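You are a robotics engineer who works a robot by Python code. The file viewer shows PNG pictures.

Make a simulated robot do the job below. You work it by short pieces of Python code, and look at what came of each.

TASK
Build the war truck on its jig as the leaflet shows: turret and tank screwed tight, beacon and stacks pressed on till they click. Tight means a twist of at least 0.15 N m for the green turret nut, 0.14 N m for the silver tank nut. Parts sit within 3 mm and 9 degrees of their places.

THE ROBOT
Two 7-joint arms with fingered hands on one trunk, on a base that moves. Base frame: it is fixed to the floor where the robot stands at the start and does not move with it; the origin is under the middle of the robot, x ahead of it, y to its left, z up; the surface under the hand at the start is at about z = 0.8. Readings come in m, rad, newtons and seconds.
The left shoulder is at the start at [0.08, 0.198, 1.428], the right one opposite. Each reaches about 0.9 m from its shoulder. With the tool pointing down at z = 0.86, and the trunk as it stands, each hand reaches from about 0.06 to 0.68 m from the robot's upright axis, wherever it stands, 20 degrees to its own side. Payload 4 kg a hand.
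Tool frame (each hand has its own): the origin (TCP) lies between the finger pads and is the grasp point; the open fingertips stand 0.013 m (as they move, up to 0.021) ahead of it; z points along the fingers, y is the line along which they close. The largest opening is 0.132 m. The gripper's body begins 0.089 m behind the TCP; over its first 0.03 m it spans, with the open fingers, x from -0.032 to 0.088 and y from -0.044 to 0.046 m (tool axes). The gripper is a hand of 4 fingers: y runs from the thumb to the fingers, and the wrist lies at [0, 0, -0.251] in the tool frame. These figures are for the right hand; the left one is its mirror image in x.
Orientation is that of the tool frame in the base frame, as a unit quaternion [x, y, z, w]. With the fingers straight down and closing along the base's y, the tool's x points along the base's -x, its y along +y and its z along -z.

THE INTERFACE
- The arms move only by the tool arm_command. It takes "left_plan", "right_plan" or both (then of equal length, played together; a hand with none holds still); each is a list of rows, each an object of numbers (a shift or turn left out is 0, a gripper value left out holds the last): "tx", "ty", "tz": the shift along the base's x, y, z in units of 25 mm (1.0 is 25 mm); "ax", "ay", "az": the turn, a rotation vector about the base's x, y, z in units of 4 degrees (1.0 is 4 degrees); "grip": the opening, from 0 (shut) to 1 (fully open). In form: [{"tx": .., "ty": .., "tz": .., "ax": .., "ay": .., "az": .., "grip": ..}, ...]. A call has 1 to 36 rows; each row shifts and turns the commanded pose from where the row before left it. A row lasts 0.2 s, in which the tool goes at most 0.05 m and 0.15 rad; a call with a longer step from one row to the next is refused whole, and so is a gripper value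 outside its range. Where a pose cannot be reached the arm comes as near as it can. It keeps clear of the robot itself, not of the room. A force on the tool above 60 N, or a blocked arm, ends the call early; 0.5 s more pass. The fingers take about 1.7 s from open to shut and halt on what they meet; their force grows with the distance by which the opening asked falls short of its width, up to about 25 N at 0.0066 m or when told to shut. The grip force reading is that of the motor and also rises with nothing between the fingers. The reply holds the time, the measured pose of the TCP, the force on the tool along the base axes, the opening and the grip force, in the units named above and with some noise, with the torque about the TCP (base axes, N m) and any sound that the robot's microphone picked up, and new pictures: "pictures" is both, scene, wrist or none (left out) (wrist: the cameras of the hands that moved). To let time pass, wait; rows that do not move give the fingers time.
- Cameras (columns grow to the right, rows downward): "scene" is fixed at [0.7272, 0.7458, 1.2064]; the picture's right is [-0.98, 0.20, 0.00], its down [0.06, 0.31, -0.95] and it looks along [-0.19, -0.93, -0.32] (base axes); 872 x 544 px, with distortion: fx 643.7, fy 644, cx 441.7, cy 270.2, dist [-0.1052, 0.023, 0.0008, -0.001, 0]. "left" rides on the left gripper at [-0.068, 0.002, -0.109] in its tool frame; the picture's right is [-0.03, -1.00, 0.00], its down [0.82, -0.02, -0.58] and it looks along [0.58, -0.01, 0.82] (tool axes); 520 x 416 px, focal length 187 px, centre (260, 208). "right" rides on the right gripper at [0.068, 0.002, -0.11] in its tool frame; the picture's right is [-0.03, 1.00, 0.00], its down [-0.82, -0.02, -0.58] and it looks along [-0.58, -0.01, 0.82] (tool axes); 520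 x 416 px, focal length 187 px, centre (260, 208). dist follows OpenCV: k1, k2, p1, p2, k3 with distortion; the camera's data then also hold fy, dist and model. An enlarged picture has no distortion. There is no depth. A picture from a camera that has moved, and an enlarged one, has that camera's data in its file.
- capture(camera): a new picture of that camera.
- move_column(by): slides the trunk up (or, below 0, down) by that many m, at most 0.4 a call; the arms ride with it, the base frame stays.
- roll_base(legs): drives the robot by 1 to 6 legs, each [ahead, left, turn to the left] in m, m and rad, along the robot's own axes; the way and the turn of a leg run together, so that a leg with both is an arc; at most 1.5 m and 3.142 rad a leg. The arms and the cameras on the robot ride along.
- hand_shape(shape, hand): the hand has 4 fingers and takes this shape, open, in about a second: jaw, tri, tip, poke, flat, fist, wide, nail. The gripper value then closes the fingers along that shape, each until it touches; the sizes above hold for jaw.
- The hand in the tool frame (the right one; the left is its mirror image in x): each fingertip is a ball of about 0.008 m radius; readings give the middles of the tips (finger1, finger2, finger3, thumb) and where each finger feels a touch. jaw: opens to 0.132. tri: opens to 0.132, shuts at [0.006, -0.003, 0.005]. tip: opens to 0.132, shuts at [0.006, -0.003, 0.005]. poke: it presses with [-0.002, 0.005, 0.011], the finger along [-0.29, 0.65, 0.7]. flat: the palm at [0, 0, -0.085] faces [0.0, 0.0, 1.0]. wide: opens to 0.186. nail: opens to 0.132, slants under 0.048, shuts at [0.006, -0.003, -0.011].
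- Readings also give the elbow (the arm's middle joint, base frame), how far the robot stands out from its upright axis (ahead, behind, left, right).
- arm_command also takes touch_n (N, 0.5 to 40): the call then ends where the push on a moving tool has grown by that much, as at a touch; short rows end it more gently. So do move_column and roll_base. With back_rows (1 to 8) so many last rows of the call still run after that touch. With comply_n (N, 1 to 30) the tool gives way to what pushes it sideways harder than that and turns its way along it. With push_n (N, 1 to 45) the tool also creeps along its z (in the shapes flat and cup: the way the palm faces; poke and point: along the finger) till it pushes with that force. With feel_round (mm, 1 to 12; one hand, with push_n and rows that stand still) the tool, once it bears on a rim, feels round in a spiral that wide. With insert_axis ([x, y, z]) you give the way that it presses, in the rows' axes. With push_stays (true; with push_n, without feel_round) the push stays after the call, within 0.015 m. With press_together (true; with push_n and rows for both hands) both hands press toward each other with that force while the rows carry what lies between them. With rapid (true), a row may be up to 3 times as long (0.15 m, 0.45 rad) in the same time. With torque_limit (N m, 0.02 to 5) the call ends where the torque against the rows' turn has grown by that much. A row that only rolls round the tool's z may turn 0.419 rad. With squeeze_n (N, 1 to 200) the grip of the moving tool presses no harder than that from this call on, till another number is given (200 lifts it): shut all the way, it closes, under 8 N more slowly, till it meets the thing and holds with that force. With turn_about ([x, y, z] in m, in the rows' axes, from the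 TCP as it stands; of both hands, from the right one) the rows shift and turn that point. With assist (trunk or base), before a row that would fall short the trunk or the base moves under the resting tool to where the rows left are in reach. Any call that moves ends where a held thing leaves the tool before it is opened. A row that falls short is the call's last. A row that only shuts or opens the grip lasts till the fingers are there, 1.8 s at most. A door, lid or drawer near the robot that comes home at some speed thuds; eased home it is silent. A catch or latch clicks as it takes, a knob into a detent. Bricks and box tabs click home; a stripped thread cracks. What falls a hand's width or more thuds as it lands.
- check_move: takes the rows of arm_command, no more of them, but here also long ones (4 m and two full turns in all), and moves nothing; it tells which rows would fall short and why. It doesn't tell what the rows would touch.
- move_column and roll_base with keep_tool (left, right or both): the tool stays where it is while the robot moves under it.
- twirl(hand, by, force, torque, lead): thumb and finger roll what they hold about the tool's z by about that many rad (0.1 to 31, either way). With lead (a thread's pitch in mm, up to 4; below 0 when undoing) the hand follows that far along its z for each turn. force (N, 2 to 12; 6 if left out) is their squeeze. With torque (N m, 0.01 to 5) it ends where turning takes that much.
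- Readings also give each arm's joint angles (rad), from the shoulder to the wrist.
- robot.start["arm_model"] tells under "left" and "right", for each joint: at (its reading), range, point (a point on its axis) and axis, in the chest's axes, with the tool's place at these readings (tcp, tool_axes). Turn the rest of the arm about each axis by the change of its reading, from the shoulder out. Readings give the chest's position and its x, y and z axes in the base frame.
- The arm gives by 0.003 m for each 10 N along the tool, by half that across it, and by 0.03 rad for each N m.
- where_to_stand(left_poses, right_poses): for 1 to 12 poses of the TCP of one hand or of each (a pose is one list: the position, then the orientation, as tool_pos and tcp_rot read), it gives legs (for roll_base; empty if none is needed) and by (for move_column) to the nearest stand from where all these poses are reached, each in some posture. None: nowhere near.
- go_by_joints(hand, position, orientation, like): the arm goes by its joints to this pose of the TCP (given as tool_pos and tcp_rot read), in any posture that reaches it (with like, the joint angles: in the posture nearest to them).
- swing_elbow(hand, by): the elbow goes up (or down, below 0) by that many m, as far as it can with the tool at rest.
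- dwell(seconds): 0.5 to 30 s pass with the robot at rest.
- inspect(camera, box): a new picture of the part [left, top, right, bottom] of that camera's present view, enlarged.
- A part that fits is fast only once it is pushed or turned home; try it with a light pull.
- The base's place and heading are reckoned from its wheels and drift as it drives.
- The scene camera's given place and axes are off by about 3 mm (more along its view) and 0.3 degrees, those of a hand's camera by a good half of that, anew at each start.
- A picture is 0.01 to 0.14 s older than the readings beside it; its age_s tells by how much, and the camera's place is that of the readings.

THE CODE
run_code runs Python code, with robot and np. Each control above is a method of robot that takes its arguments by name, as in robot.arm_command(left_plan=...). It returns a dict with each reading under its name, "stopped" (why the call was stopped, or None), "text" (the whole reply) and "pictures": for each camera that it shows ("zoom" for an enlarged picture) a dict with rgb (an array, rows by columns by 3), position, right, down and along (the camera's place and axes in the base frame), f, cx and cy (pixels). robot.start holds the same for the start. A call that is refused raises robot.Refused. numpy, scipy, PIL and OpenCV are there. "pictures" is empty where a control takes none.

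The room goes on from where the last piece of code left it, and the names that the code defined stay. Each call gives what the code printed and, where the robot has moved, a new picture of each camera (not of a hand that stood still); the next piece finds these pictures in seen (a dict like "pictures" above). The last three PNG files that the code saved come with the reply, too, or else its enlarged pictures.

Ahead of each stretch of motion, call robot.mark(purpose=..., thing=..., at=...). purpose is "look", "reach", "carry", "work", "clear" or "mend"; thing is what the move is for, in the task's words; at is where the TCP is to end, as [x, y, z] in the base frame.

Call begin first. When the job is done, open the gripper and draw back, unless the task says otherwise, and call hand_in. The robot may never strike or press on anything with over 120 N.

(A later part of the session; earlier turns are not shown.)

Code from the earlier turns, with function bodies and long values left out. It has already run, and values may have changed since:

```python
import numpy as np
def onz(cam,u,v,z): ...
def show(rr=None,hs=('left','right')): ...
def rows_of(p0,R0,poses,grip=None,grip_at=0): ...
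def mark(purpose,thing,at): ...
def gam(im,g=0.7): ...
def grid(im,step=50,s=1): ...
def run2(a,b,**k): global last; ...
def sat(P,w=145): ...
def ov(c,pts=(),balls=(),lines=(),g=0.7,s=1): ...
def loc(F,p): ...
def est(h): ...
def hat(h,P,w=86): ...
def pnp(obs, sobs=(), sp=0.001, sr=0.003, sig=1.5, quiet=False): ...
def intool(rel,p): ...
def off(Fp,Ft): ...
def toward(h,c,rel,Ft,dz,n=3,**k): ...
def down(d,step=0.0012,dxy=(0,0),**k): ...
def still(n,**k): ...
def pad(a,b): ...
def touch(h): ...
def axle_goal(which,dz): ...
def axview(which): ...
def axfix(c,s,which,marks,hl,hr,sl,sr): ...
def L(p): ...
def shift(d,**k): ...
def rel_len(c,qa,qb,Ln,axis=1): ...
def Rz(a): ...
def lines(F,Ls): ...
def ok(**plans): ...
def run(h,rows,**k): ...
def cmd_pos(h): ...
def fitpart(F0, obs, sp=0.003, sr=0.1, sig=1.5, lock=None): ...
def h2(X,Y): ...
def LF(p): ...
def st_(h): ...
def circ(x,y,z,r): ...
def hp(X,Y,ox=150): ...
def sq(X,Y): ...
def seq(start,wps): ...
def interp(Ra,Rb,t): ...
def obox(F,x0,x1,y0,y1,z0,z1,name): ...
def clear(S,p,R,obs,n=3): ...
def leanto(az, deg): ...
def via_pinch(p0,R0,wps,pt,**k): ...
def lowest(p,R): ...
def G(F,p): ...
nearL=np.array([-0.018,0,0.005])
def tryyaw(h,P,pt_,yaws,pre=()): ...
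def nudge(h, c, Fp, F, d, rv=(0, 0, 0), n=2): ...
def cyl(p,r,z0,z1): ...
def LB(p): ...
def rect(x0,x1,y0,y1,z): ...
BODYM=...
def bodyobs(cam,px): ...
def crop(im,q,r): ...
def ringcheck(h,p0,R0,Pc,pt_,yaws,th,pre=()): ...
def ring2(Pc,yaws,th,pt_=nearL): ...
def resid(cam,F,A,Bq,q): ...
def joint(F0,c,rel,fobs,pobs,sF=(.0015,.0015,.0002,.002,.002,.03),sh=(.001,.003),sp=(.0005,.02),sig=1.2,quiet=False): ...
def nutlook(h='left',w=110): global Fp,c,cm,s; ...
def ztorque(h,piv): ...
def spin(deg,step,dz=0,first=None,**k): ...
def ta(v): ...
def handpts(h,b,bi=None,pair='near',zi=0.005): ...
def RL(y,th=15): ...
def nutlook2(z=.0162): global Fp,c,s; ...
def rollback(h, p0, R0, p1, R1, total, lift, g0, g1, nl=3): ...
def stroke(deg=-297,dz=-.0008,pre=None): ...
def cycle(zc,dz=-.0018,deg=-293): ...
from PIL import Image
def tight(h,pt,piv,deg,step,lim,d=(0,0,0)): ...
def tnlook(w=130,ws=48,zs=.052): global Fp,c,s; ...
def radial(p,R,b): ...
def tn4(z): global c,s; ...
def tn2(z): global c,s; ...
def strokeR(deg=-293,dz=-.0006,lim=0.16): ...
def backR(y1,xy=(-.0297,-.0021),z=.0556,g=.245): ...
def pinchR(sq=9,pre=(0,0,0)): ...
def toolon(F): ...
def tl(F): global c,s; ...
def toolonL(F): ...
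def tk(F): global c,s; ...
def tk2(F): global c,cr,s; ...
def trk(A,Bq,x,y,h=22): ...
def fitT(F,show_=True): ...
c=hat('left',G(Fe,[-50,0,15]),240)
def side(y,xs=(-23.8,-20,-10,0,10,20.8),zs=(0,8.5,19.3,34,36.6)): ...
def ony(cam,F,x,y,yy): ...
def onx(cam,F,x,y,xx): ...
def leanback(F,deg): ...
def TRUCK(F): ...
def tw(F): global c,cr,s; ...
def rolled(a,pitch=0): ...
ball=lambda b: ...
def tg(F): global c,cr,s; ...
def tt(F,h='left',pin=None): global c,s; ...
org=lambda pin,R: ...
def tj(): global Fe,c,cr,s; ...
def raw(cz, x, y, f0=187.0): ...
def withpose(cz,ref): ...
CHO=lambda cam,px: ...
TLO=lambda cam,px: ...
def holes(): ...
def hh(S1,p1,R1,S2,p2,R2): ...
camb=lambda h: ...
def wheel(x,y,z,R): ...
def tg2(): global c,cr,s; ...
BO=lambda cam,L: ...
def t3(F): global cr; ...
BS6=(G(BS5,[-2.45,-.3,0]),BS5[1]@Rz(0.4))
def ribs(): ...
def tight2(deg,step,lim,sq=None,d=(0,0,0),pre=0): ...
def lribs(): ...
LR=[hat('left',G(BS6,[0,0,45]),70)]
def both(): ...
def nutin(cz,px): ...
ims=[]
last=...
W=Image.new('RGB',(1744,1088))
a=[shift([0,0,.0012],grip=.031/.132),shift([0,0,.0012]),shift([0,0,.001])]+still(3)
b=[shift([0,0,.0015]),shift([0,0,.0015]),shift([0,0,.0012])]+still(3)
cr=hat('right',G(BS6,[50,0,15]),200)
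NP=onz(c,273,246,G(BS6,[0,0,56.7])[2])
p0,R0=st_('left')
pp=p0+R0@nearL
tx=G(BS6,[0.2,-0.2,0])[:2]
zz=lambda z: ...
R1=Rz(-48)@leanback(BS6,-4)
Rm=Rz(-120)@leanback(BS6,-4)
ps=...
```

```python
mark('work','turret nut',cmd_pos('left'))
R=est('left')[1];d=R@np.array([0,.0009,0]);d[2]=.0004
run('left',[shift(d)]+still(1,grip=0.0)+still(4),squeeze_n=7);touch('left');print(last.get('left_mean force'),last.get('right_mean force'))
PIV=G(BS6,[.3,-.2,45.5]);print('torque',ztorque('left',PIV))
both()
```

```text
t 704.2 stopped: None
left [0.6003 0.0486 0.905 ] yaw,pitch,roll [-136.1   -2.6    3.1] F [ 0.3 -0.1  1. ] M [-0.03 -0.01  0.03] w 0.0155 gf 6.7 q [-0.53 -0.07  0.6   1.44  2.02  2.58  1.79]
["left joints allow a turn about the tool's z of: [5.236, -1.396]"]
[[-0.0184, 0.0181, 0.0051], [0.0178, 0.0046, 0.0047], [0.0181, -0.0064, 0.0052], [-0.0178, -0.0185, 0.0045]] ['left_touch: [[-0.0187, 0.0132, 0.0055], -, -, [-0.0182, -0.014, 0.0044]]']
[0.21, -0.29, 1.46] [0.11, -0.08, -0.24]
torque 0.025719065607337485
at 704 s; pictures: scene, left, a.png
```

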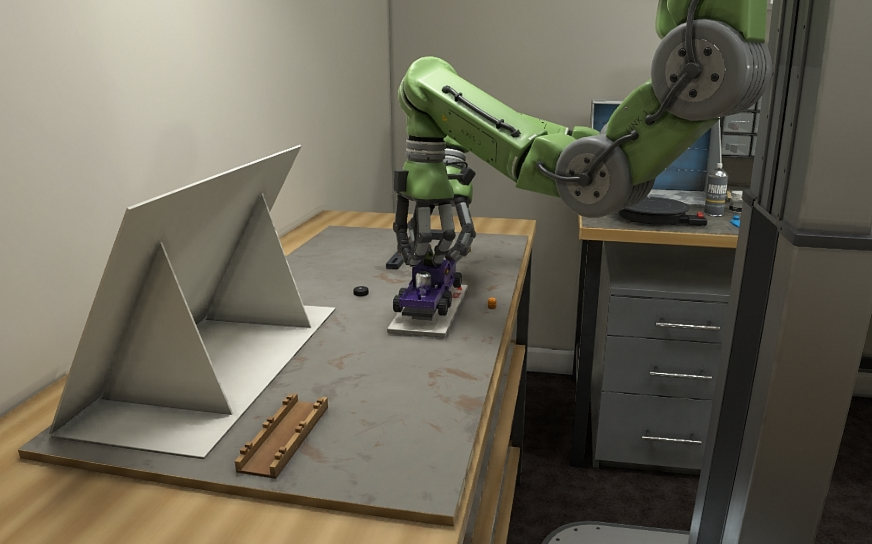

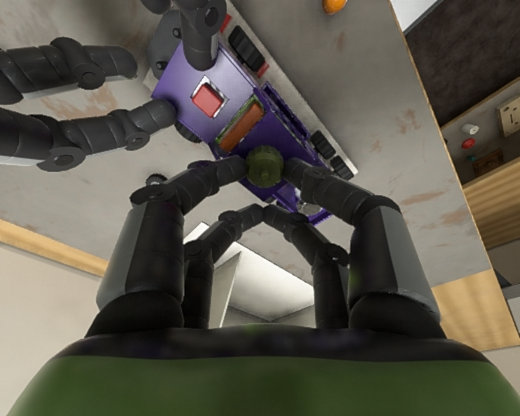

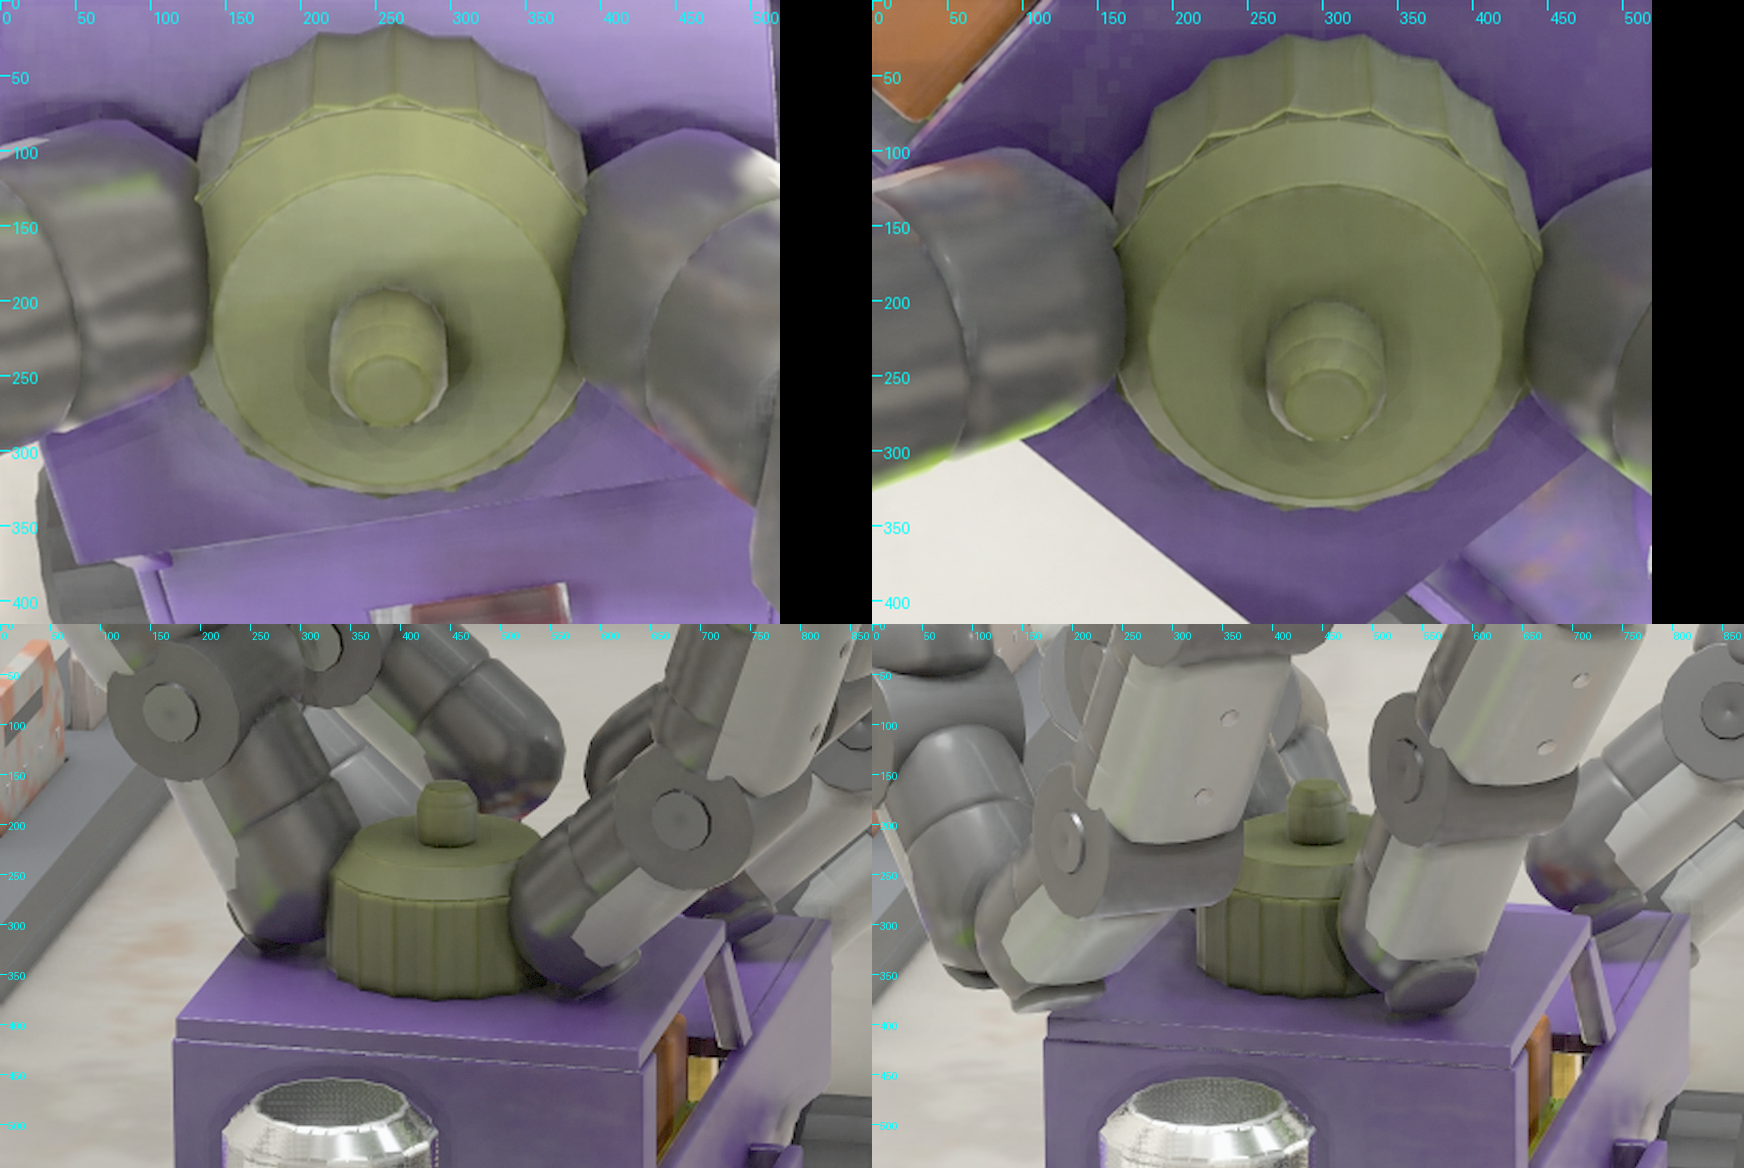

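```python
print([(a*1000).round(1) for a in nutin(LR[-1],(303,269))])
PT=np.array([-.0181,-.0002,.005])
tight2(-100,6.25,0.075);both()
```

```text
[array([-17.4,  -0.9,   5. ]), array([-0.5, -1.4, 45.3])]
t 707.8 stopped: stopped in row 11 (left hand): the torque grew by the amount asked; the commanded pose is now the measured one
left [0.6068 0.0298 0.909 ] yaw,pitch,roll [160.5  -3.9  -0.9] F [ 1.5 -1.9  2.3] M [0.03 0.01 0.03] w 0.0086 gf 5.1 q [-0.53 -0.12  0.72  1.36  2.19  2.43  0.83]
["left joints allow a turn about the tool's z of: [4.014, -2.269]", 'stopped in row 11 (left hand): the torque grew by the amount asked; the commanded pose is now the measured one']
[[-0.0184, 0.0137, 0.0044], [0.0182, 0.0036, 0.0057], [0.0178, -0.0046, 0.0046], [-0.0179, -0.0152, 0.0048]] ['left_touch: [[-0.0198, 0.0121, 0.0085], -, -, [-0.0191, -0.0135, 0.0056]]']
torque 0.007 right F [-0.   0.6 -0.2]
at 708 s; pictures: scene, left, a.png
```

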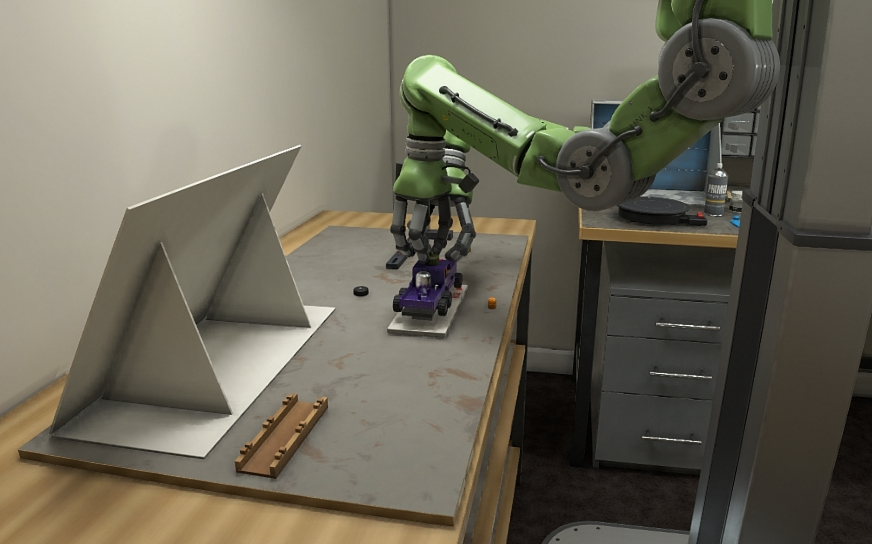

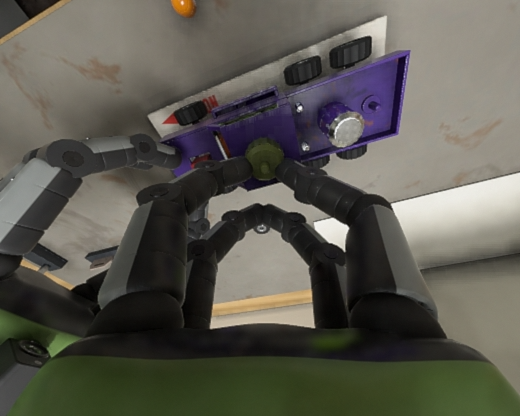

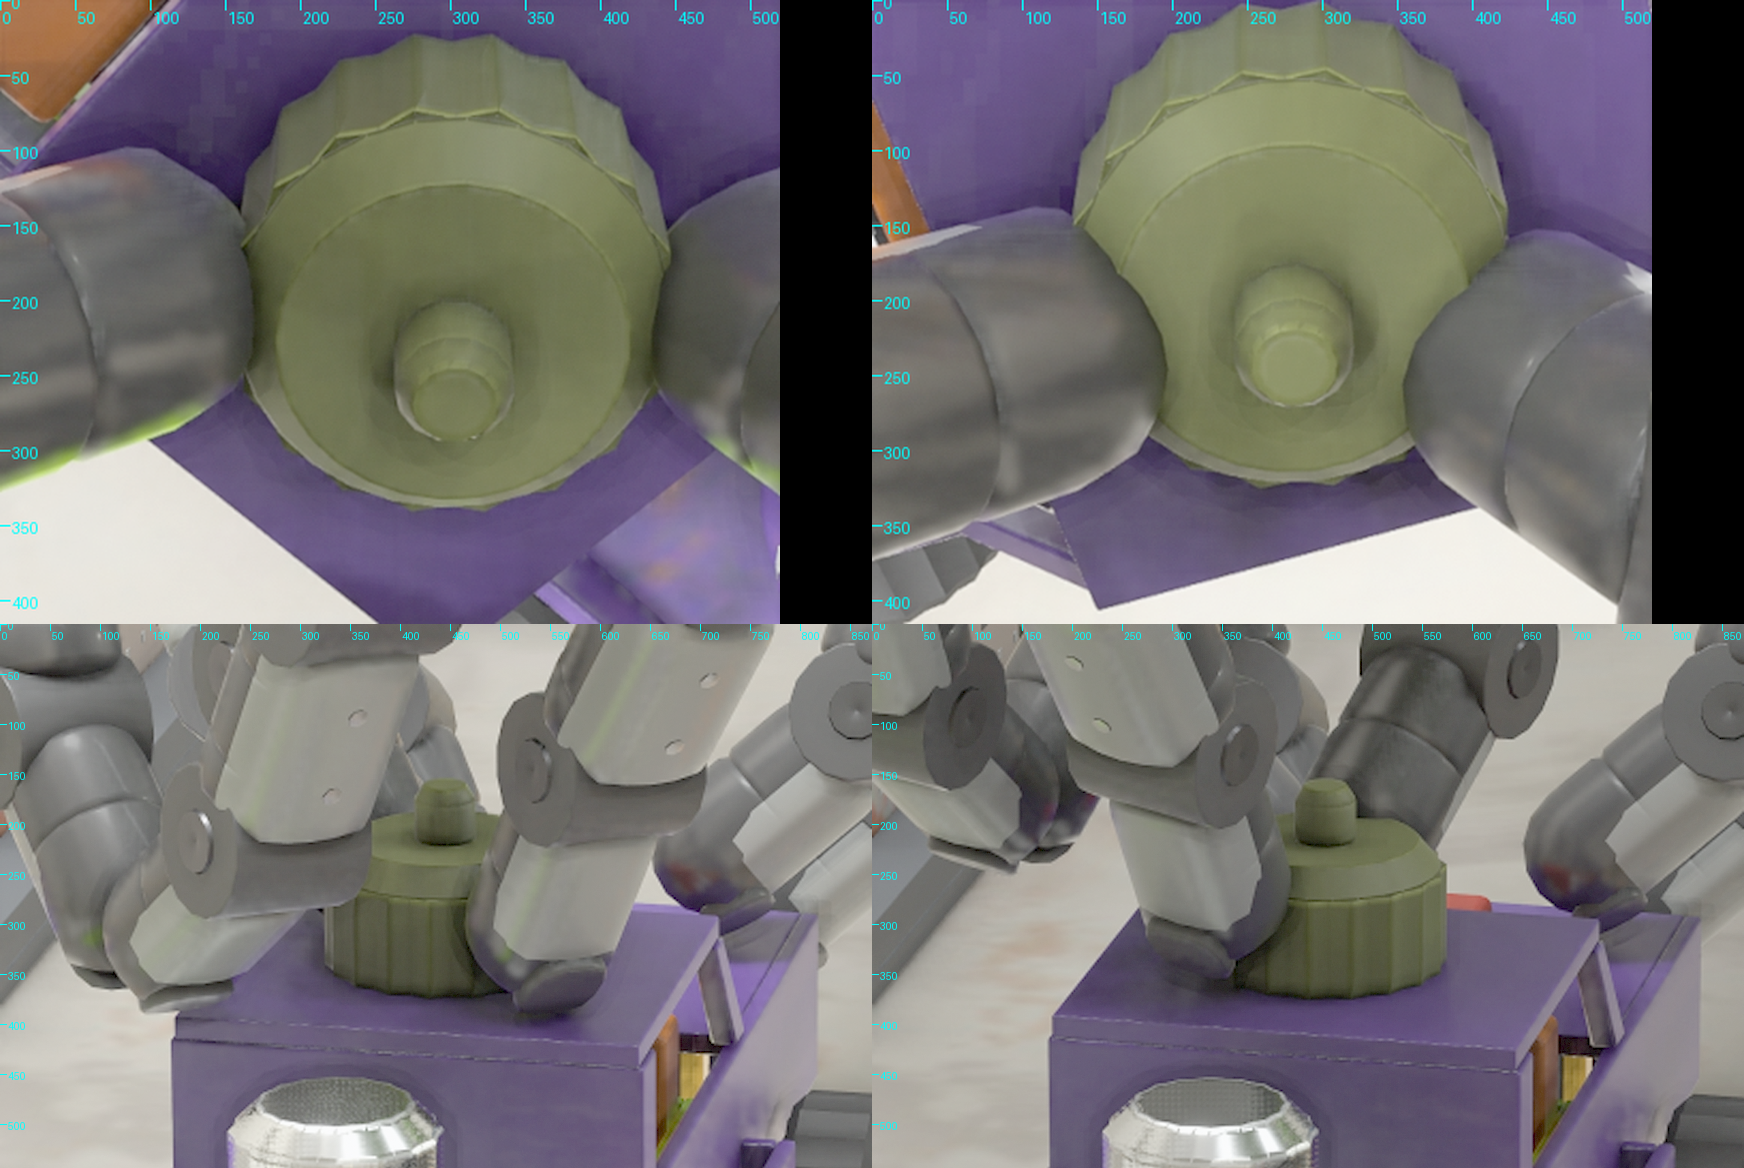

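```python
p0,R0=st_('left');pp=p0+R0@nearL;print(loc(BS6,pp)*1000)
R1=Rz(-128)@leanback(BS6,-2)
mark('mend','turret nut',zz(47)-R1@nearL)
ps=via_pinch(p0,R0,[(pp+[0,0,.002],R0),(zz(50.5),R1)],nearL,n=5,rad=.001)
a=[shift([0,0,.0003],grip=.031/.132)]+rows_of(p0,R0,ps)+still(2)
b=[shift([0,0,.001]),shift([0,0,.001])]+still(len(a)-2)
run2(a,b);touch('left');touch('right');print(last.get('left_mean force'),last.get('right_mean force'))
tt(BS6)
```

```text
[ 1.461   0.8284 47.0997]
t 709.8 stopped: None
left [0.6024 0.0276 0.9101] yaw,pitch,roll [143.8  -1.7  -1.4] F [0.1 1.5 0.1] M [ 0.01 -0.02  0.  ] w 0.0328 gf 0.0 q [-0.53 -0.13  0.78  1.29  2.2   2.45  0.52]
right [ 0.5902 -0.0482  0.8843] yaw,pitch,roll [89.9  0.1 27. ] F [ 0.7 -0.9  0.4] M [0.   0.   0.02] w 0.0245 gf 0.1 q [ 0.01 -0.32  0.7   1.46  2.8   2.29 -0.72]
["left joints allow a turn about the tool's z of: [3.84, -2.618]", "right joints allow a turn about the tool's z of: [3.665, -2.269]"]
[[-0.0183, 0.025, 0.0043], [0.018, 0.023, 0.005], [0.0172, -0.0238, 0.005], [-0.0193, -0.0239, 0.0052]] []
[[0.0174, 0.0205, 0.005], [-0.0184, 0.0203, 0.0046], [-0.018, -0.0197, 0.0057], [0.0195, -0.02, 0.006]] []
[0.13, -0.25, -0.06] [0.11, -0.12, 0.43]
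pinch in body [-0.1  0.2 50.9] cmd [ 0.3  0.2 50.5]
at 710 s; pictures: scene, left, a.png, b.png
```

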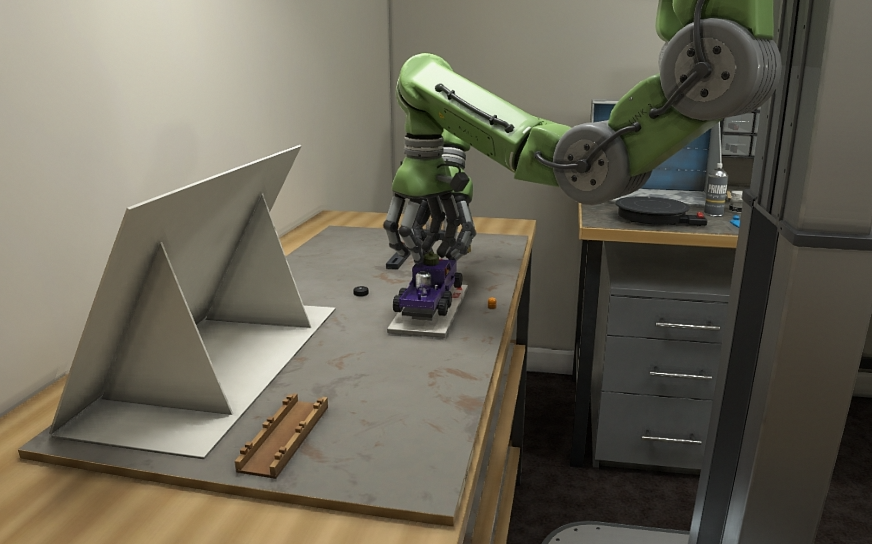

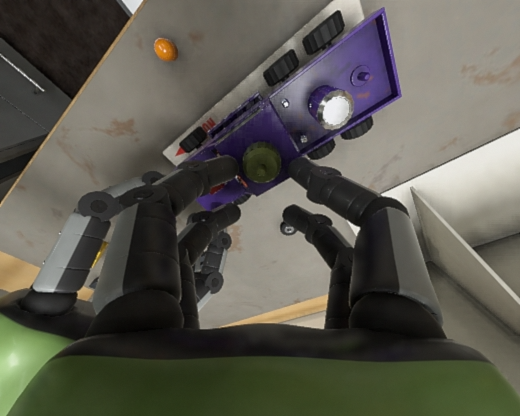

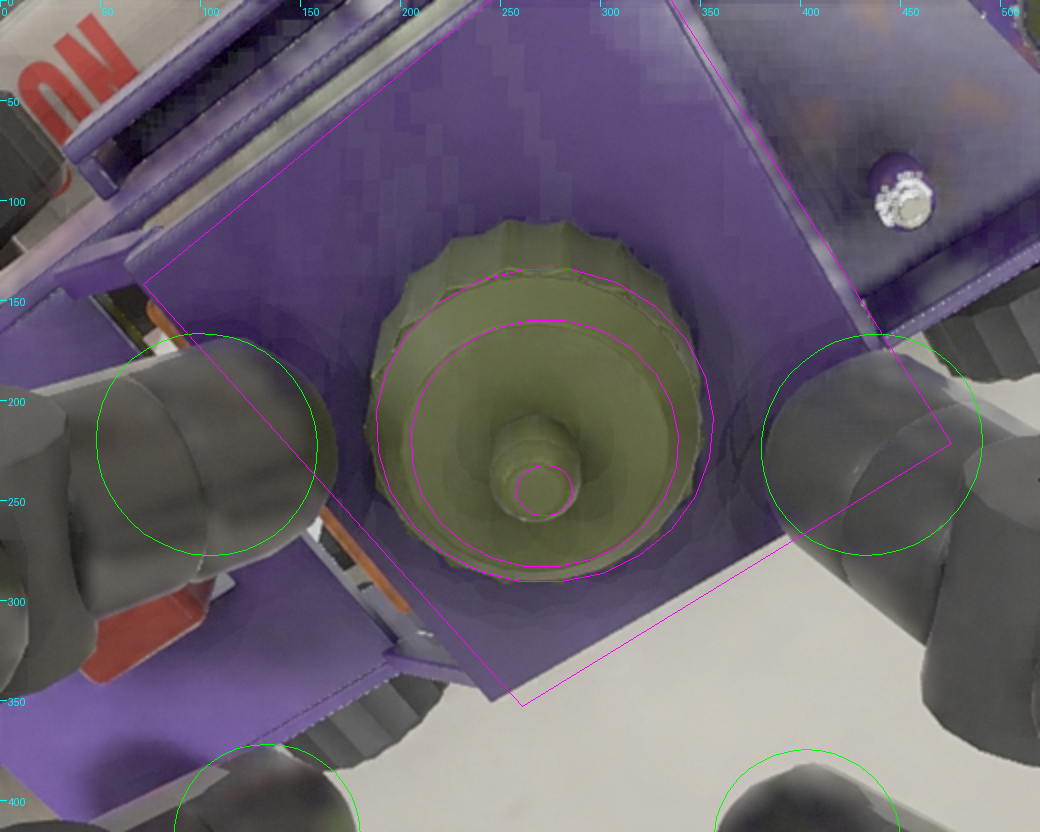

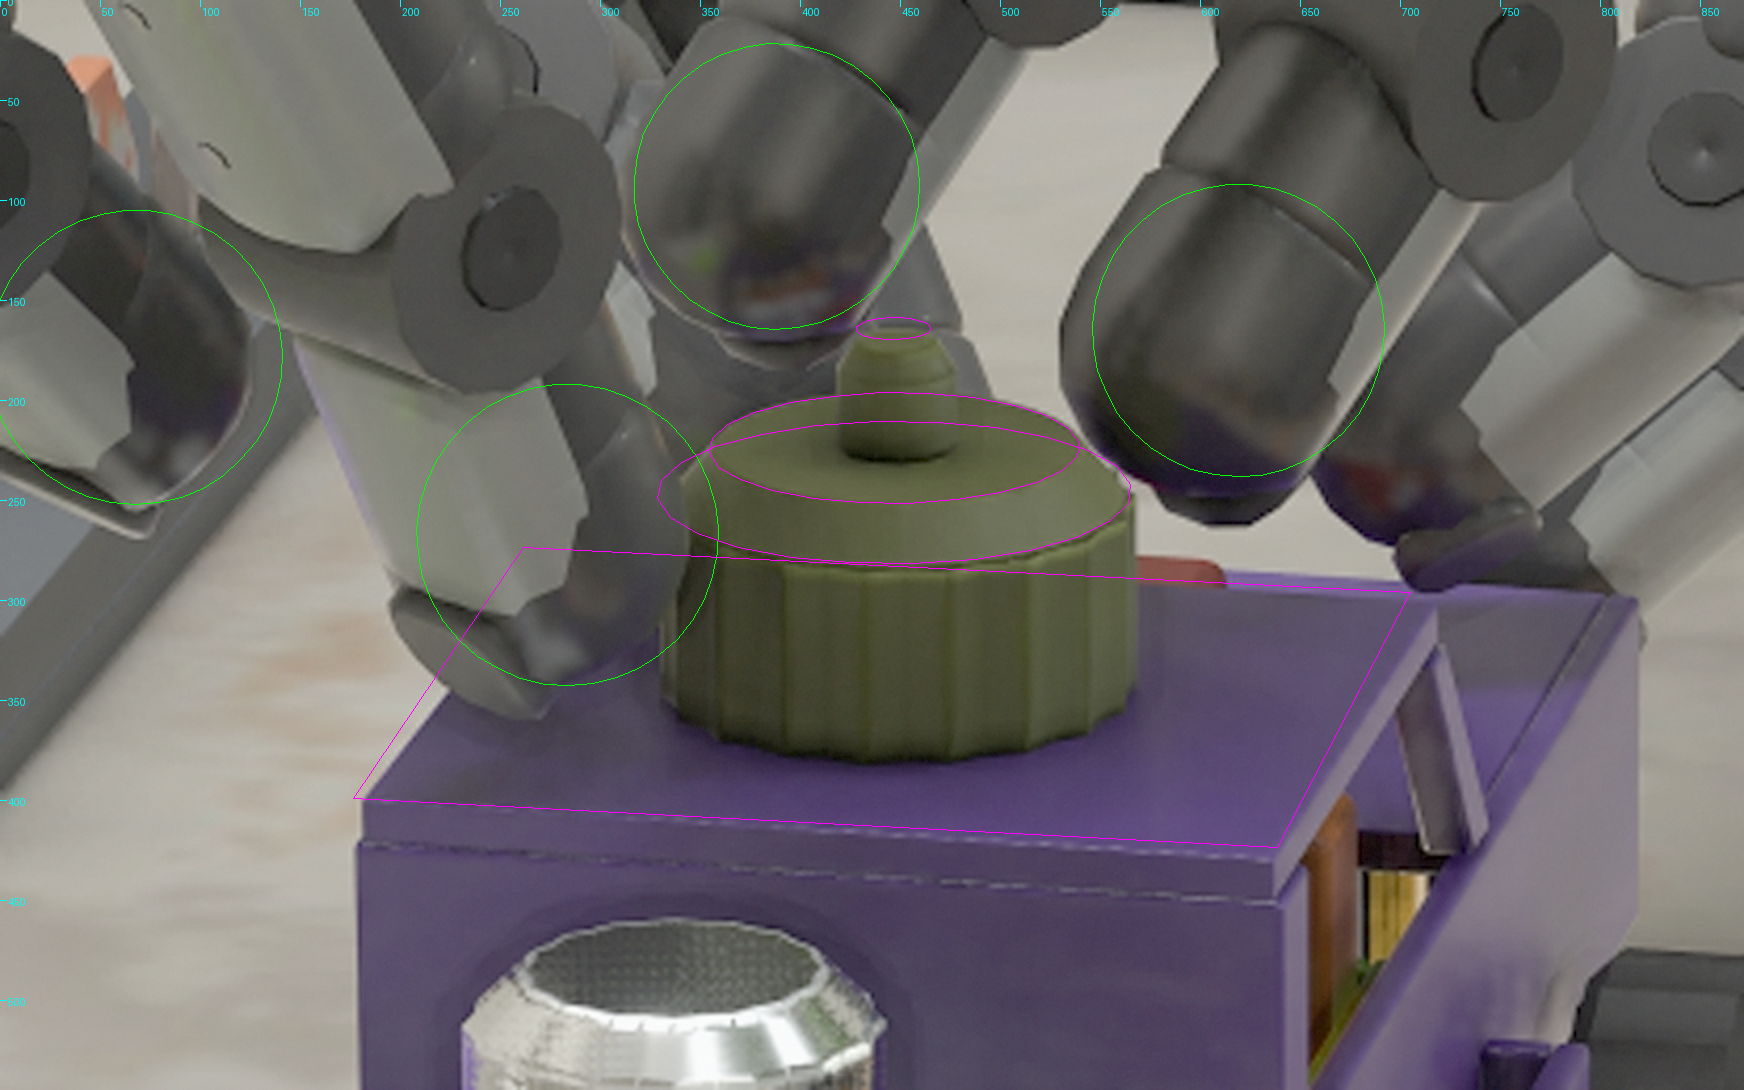

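```python
R=est('left')[1];d=R@np.array([-.0005,.0008,0])
mark('reach','turret nut',cmd_pos('left')-[0,0,.005])
run('left',[shift([d[0],d[1],-.002]),shift([0,0,-.0017]),shift([0,0,-.0011])]+still(3));touch('left');print(last.get('left_mean force'))
tt(BS6)
```

```text
t 711.1 stopped: None
left [0.6005 0.026  0.9058] yaw,pitch,roll [143.9  -1.7  -1.4] F [0.  0.  0.7] M [ 0.   -0.03 -0.01] w 0.0328 gf 0.1 q [-0.53 -0.13  0.77  1.3   2.21  2.44  0.53]
["left joints allow a turn about the tool's z of: [3.84, -2.618]"]
[[-0.0183, 0.025, 0.0043], [0.018, 0.023, 0.005], [0.0172, -0.0238, 0.005], [-0.0193, -0.0239, 0.0052]] []
[-0.17, 0.01, -0.01]
pinch in body [ 0.8 -1.9 46.2] cmd [ 0.6 -0.6 45.8]
at 711 s; pictures: scene, left, a.png, b.png
```

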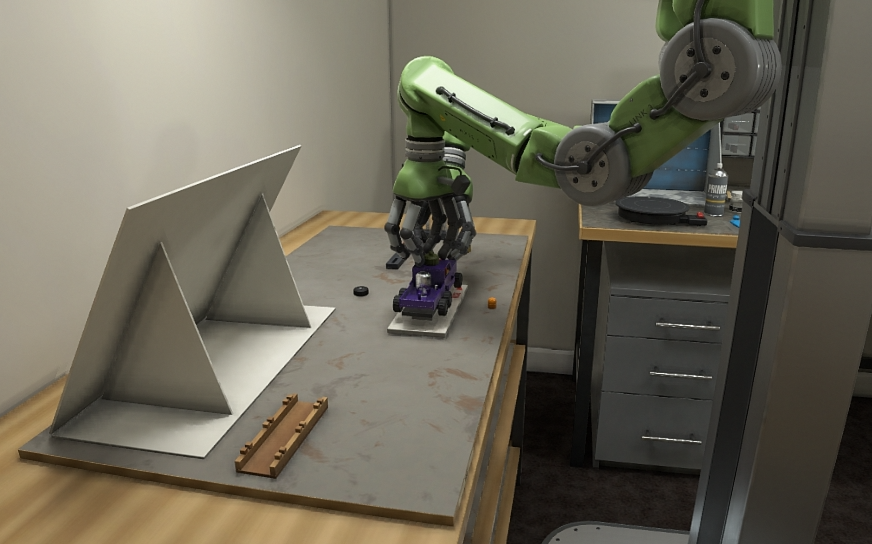

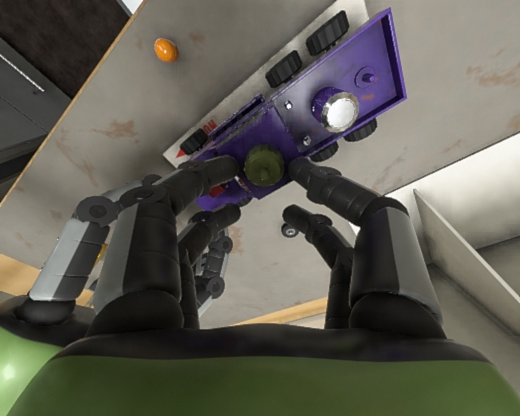

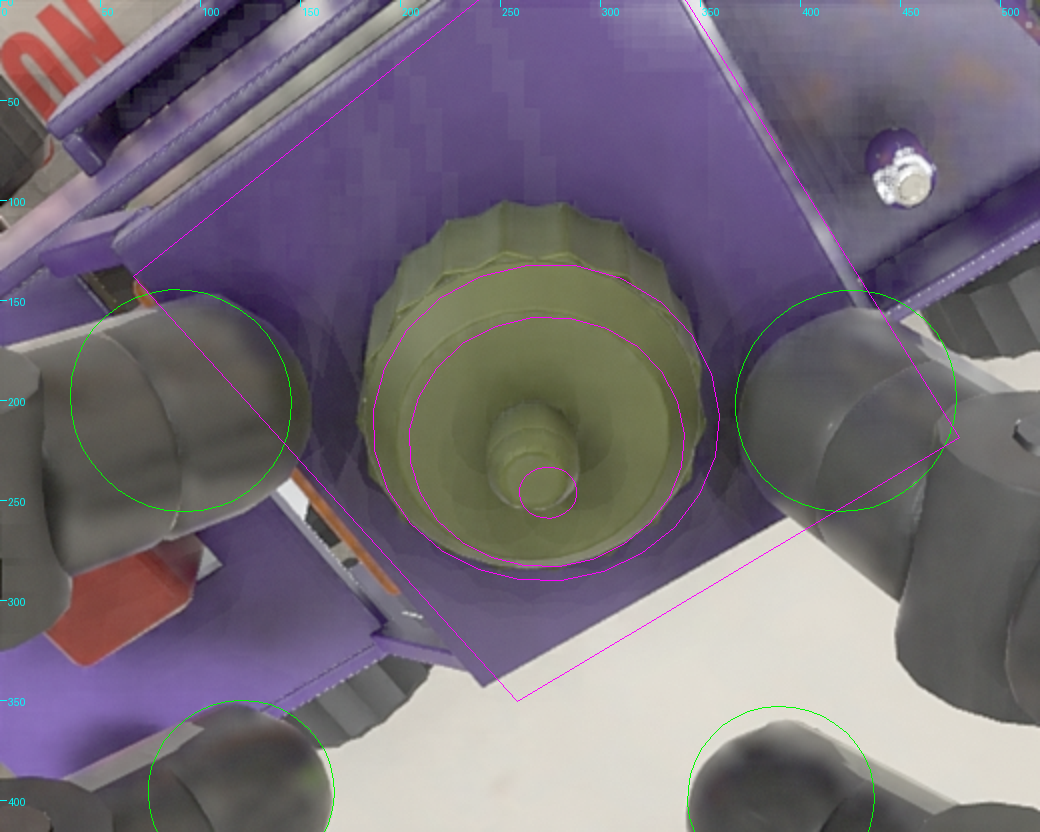

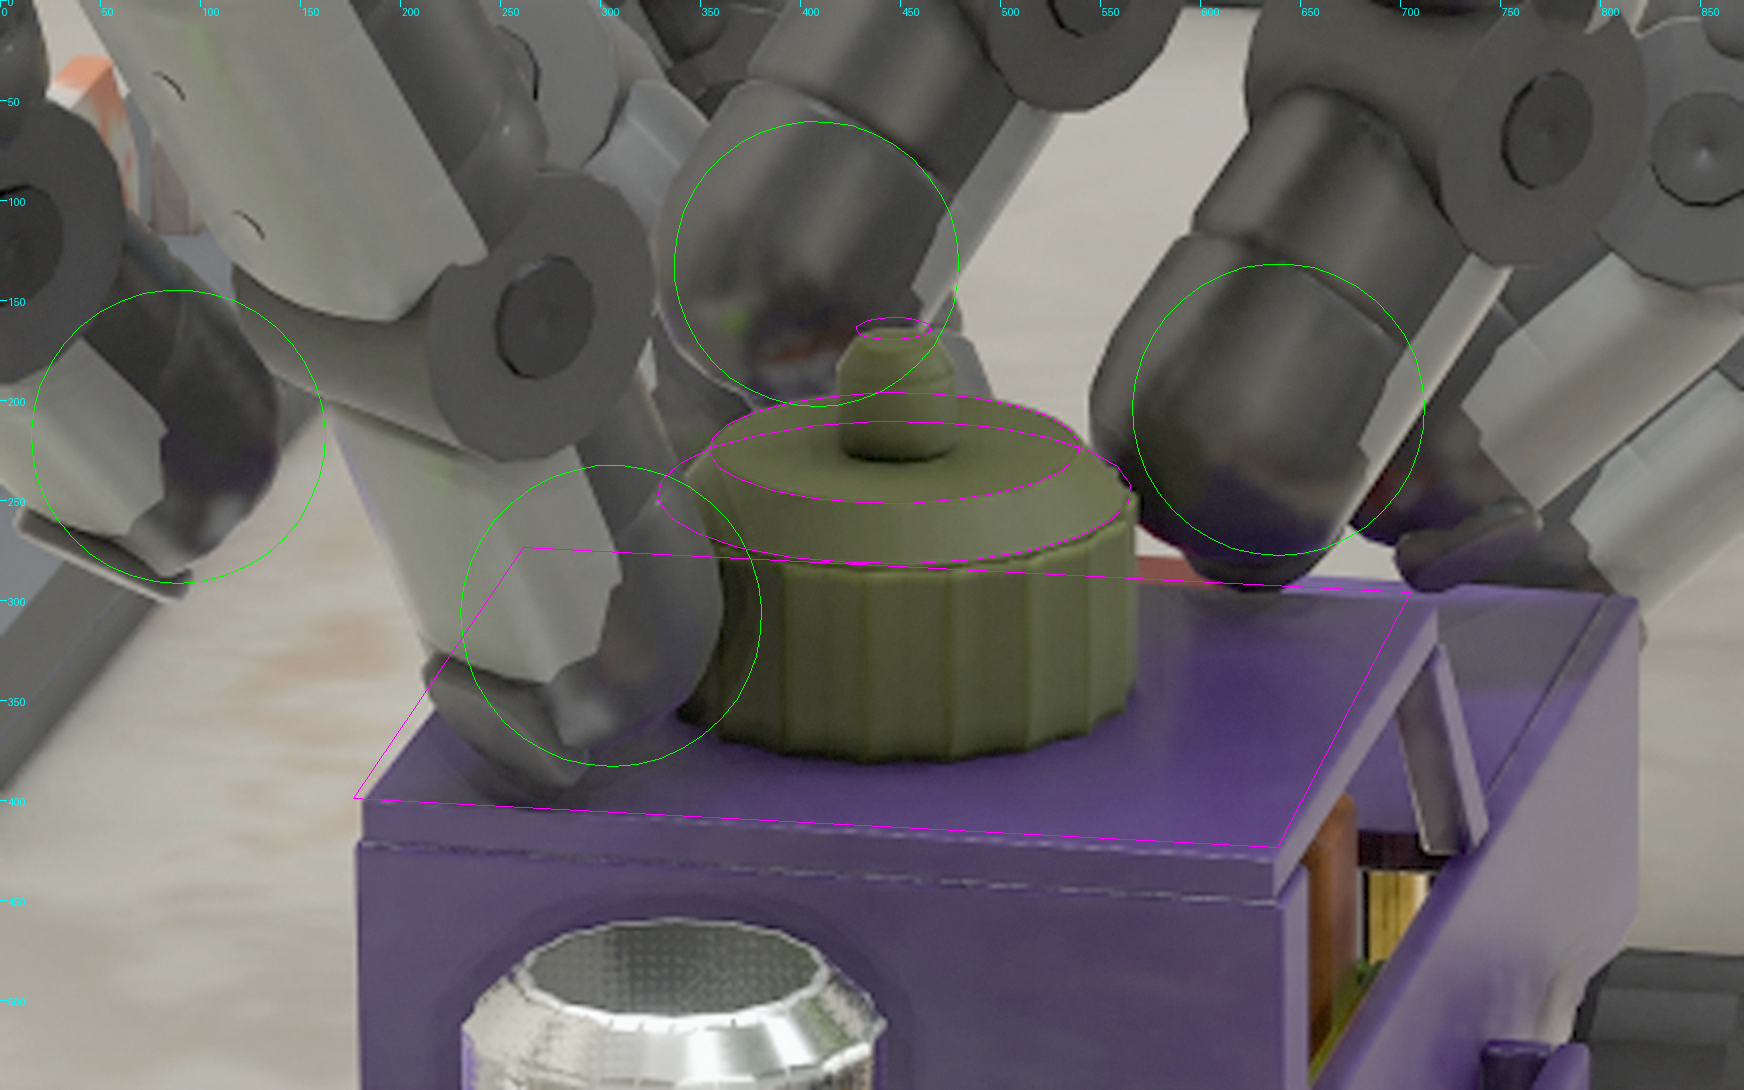

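```python
mark('work','turret nut',cmd_pos('left'))
R=est('left')[1];d=R@np.array([-.0003,-.0003,0]);d[2]=-.0006
run('left',[shift(d)]+still(1,grip=0.0)+still(2),squeeze_n=7);touch('left');print(last.get('left_mean force'))
T=np.array(last['left_fingertips'])
if T[0,1]-T[3,1]>.034:
    run('left',still(4),squeeze_n=12);touch('left');print(last.get('left_mean force'))
PIV=G(BS6,[.6,-.8,45.5]);print('torque',ztorque('left',PIV))
both()
```

```text
t 712.8 stopped: None
left [0.6012 0.0255 0.9061] yaw,pitch,roll [143.9  -1.6  -1.3] F [0.1 0.9 0.4] M [-0.01 -0.03 -0.02] w 0.0135 gf 6.8 q [-0.53 -0.12  0.76  1.3   2.21  2.44  0.53]
["left joints allow a turn about the tool's z of: [3.84, -2.618]"]
[[-0.018, 0.0204, 0.0047], [0.0185, 0.0067, 0.0047], [0.0182, -0.0056, 0.0056], [-0.019, -0.0204, 0.0058]] ['left_touch: [[-0.018, 0.0122, 0.0051], -, -, [-0.018, -0.0134, 0.006]]']
[0.05, 0.59, 0.85]
t 713.7 stopped: None
left [0.6013 0.0255 0.9058] yaw,pitch,roll [143.9  -1.8  -1.4] F [ 0.9  0.3 -0.4] M [-0.02 -0.03 -0.01] w 0.0136 gf 11.8 q [-0.53 -0.12  0.76  1.3   2.21  2.44  0.53]
["left joints allow a turn about the tool's z of: [3.84, -2.618]"]
[[-0.0185, 0.0188, 0.0051], [0.0177, 0.006, 0.0036], [0.018, -0.005, 0.0043], [-0.0188, -0.0187, 0.0053]] ['left_touch: [[-0.0179, 0.0126, 0.0053], -, -, [-0.0192, -0.0131, 0.0046]]']
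[0.55, 0.57, -0.21]
torque 0.003336881513159414
at 714 s; pictures: scene, left, a.png
```

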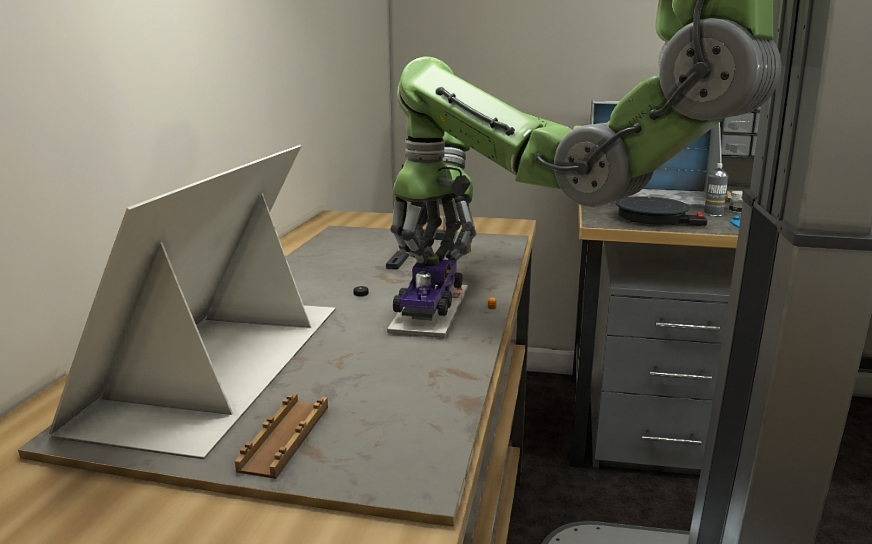

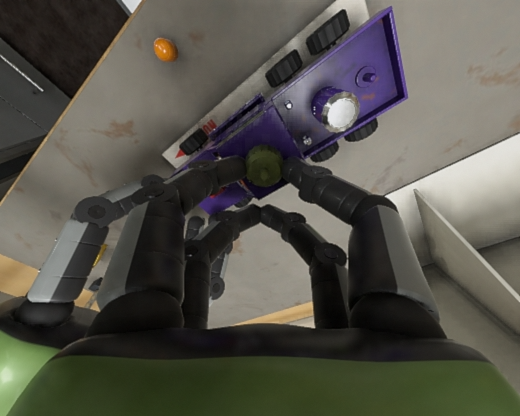

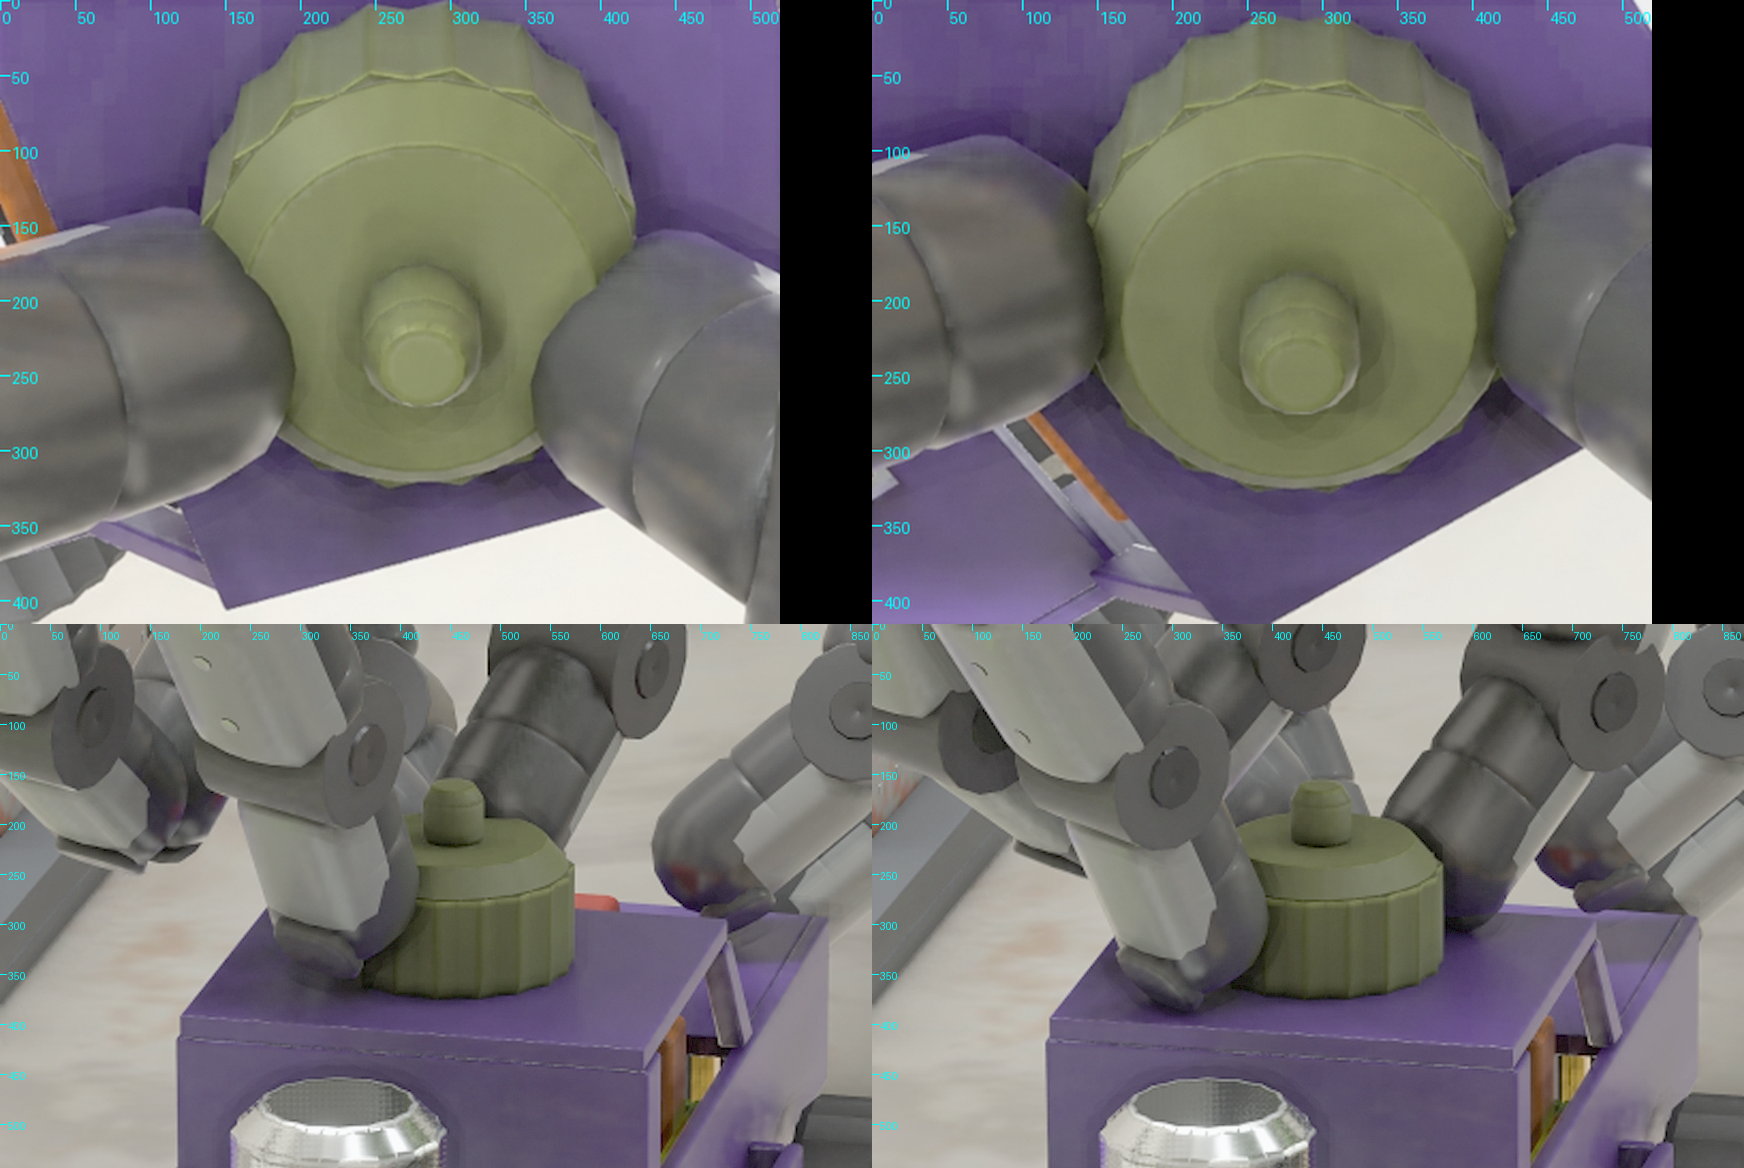

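```python
for i in range(2):
    last=robot.dwell(seconds=0.6);show(hs=('left',));touch('left');print(last.get('left_mean force'))
    T=np.array(last['left_fingertips'])
    if T[0,1]-T[3,1]<.0345: break
both()
```

```text
t 714.3 stopped: None
left [0.6013 0.0255 0.9058] yaw,pitch,roll [143.9  -1.8  -1.4] F [0.3 1.  0.2] M [-0.02 -0.02 -0.02] w 0.0136 gf 11.5 q [-0.53 -0.12  0.76  1.3   2.21  2.44  0.53]
[[-0.0185, 0.0188, 0.0051], [0.0177, 0.006, 0.0036], [0.018, -0.005, 0.0043], [-0.0188, -0.0187, 0.0053]] ['left_touch: [[-0.018, 0.0122, 0.0044], -, -, [-0.019, -0.013, 0.0049]]']
[0.54, 0.73, 0.1]
t 714.9 stopped: None
left [0.6013 0.0255 0.9059] yaw,pitch,roll [143.9  -1.8  -1.4] F [ 0.1  1.4 -0.4] M [-0.02 -0.04 -0.02] w 0.0136 gf 12.3 q [-0.53 -0.12  0.76  1.3   2.21  2.44  0.53]
[[-0.0185, 0.0188, 0.0051], [0.0177, 0.006, 0.0036], [0.018, -0.005, 0.0043], [-0.0188, -0.0187, 0.0053]] ['left_touch: [[-0.0182, 0.0134, 0.0049], -, -, [-0.0193, -0.0137, 0.0048]]']
[0.42, 0.45, 0.25]
at 715 s; pictures: scene, a.png
```

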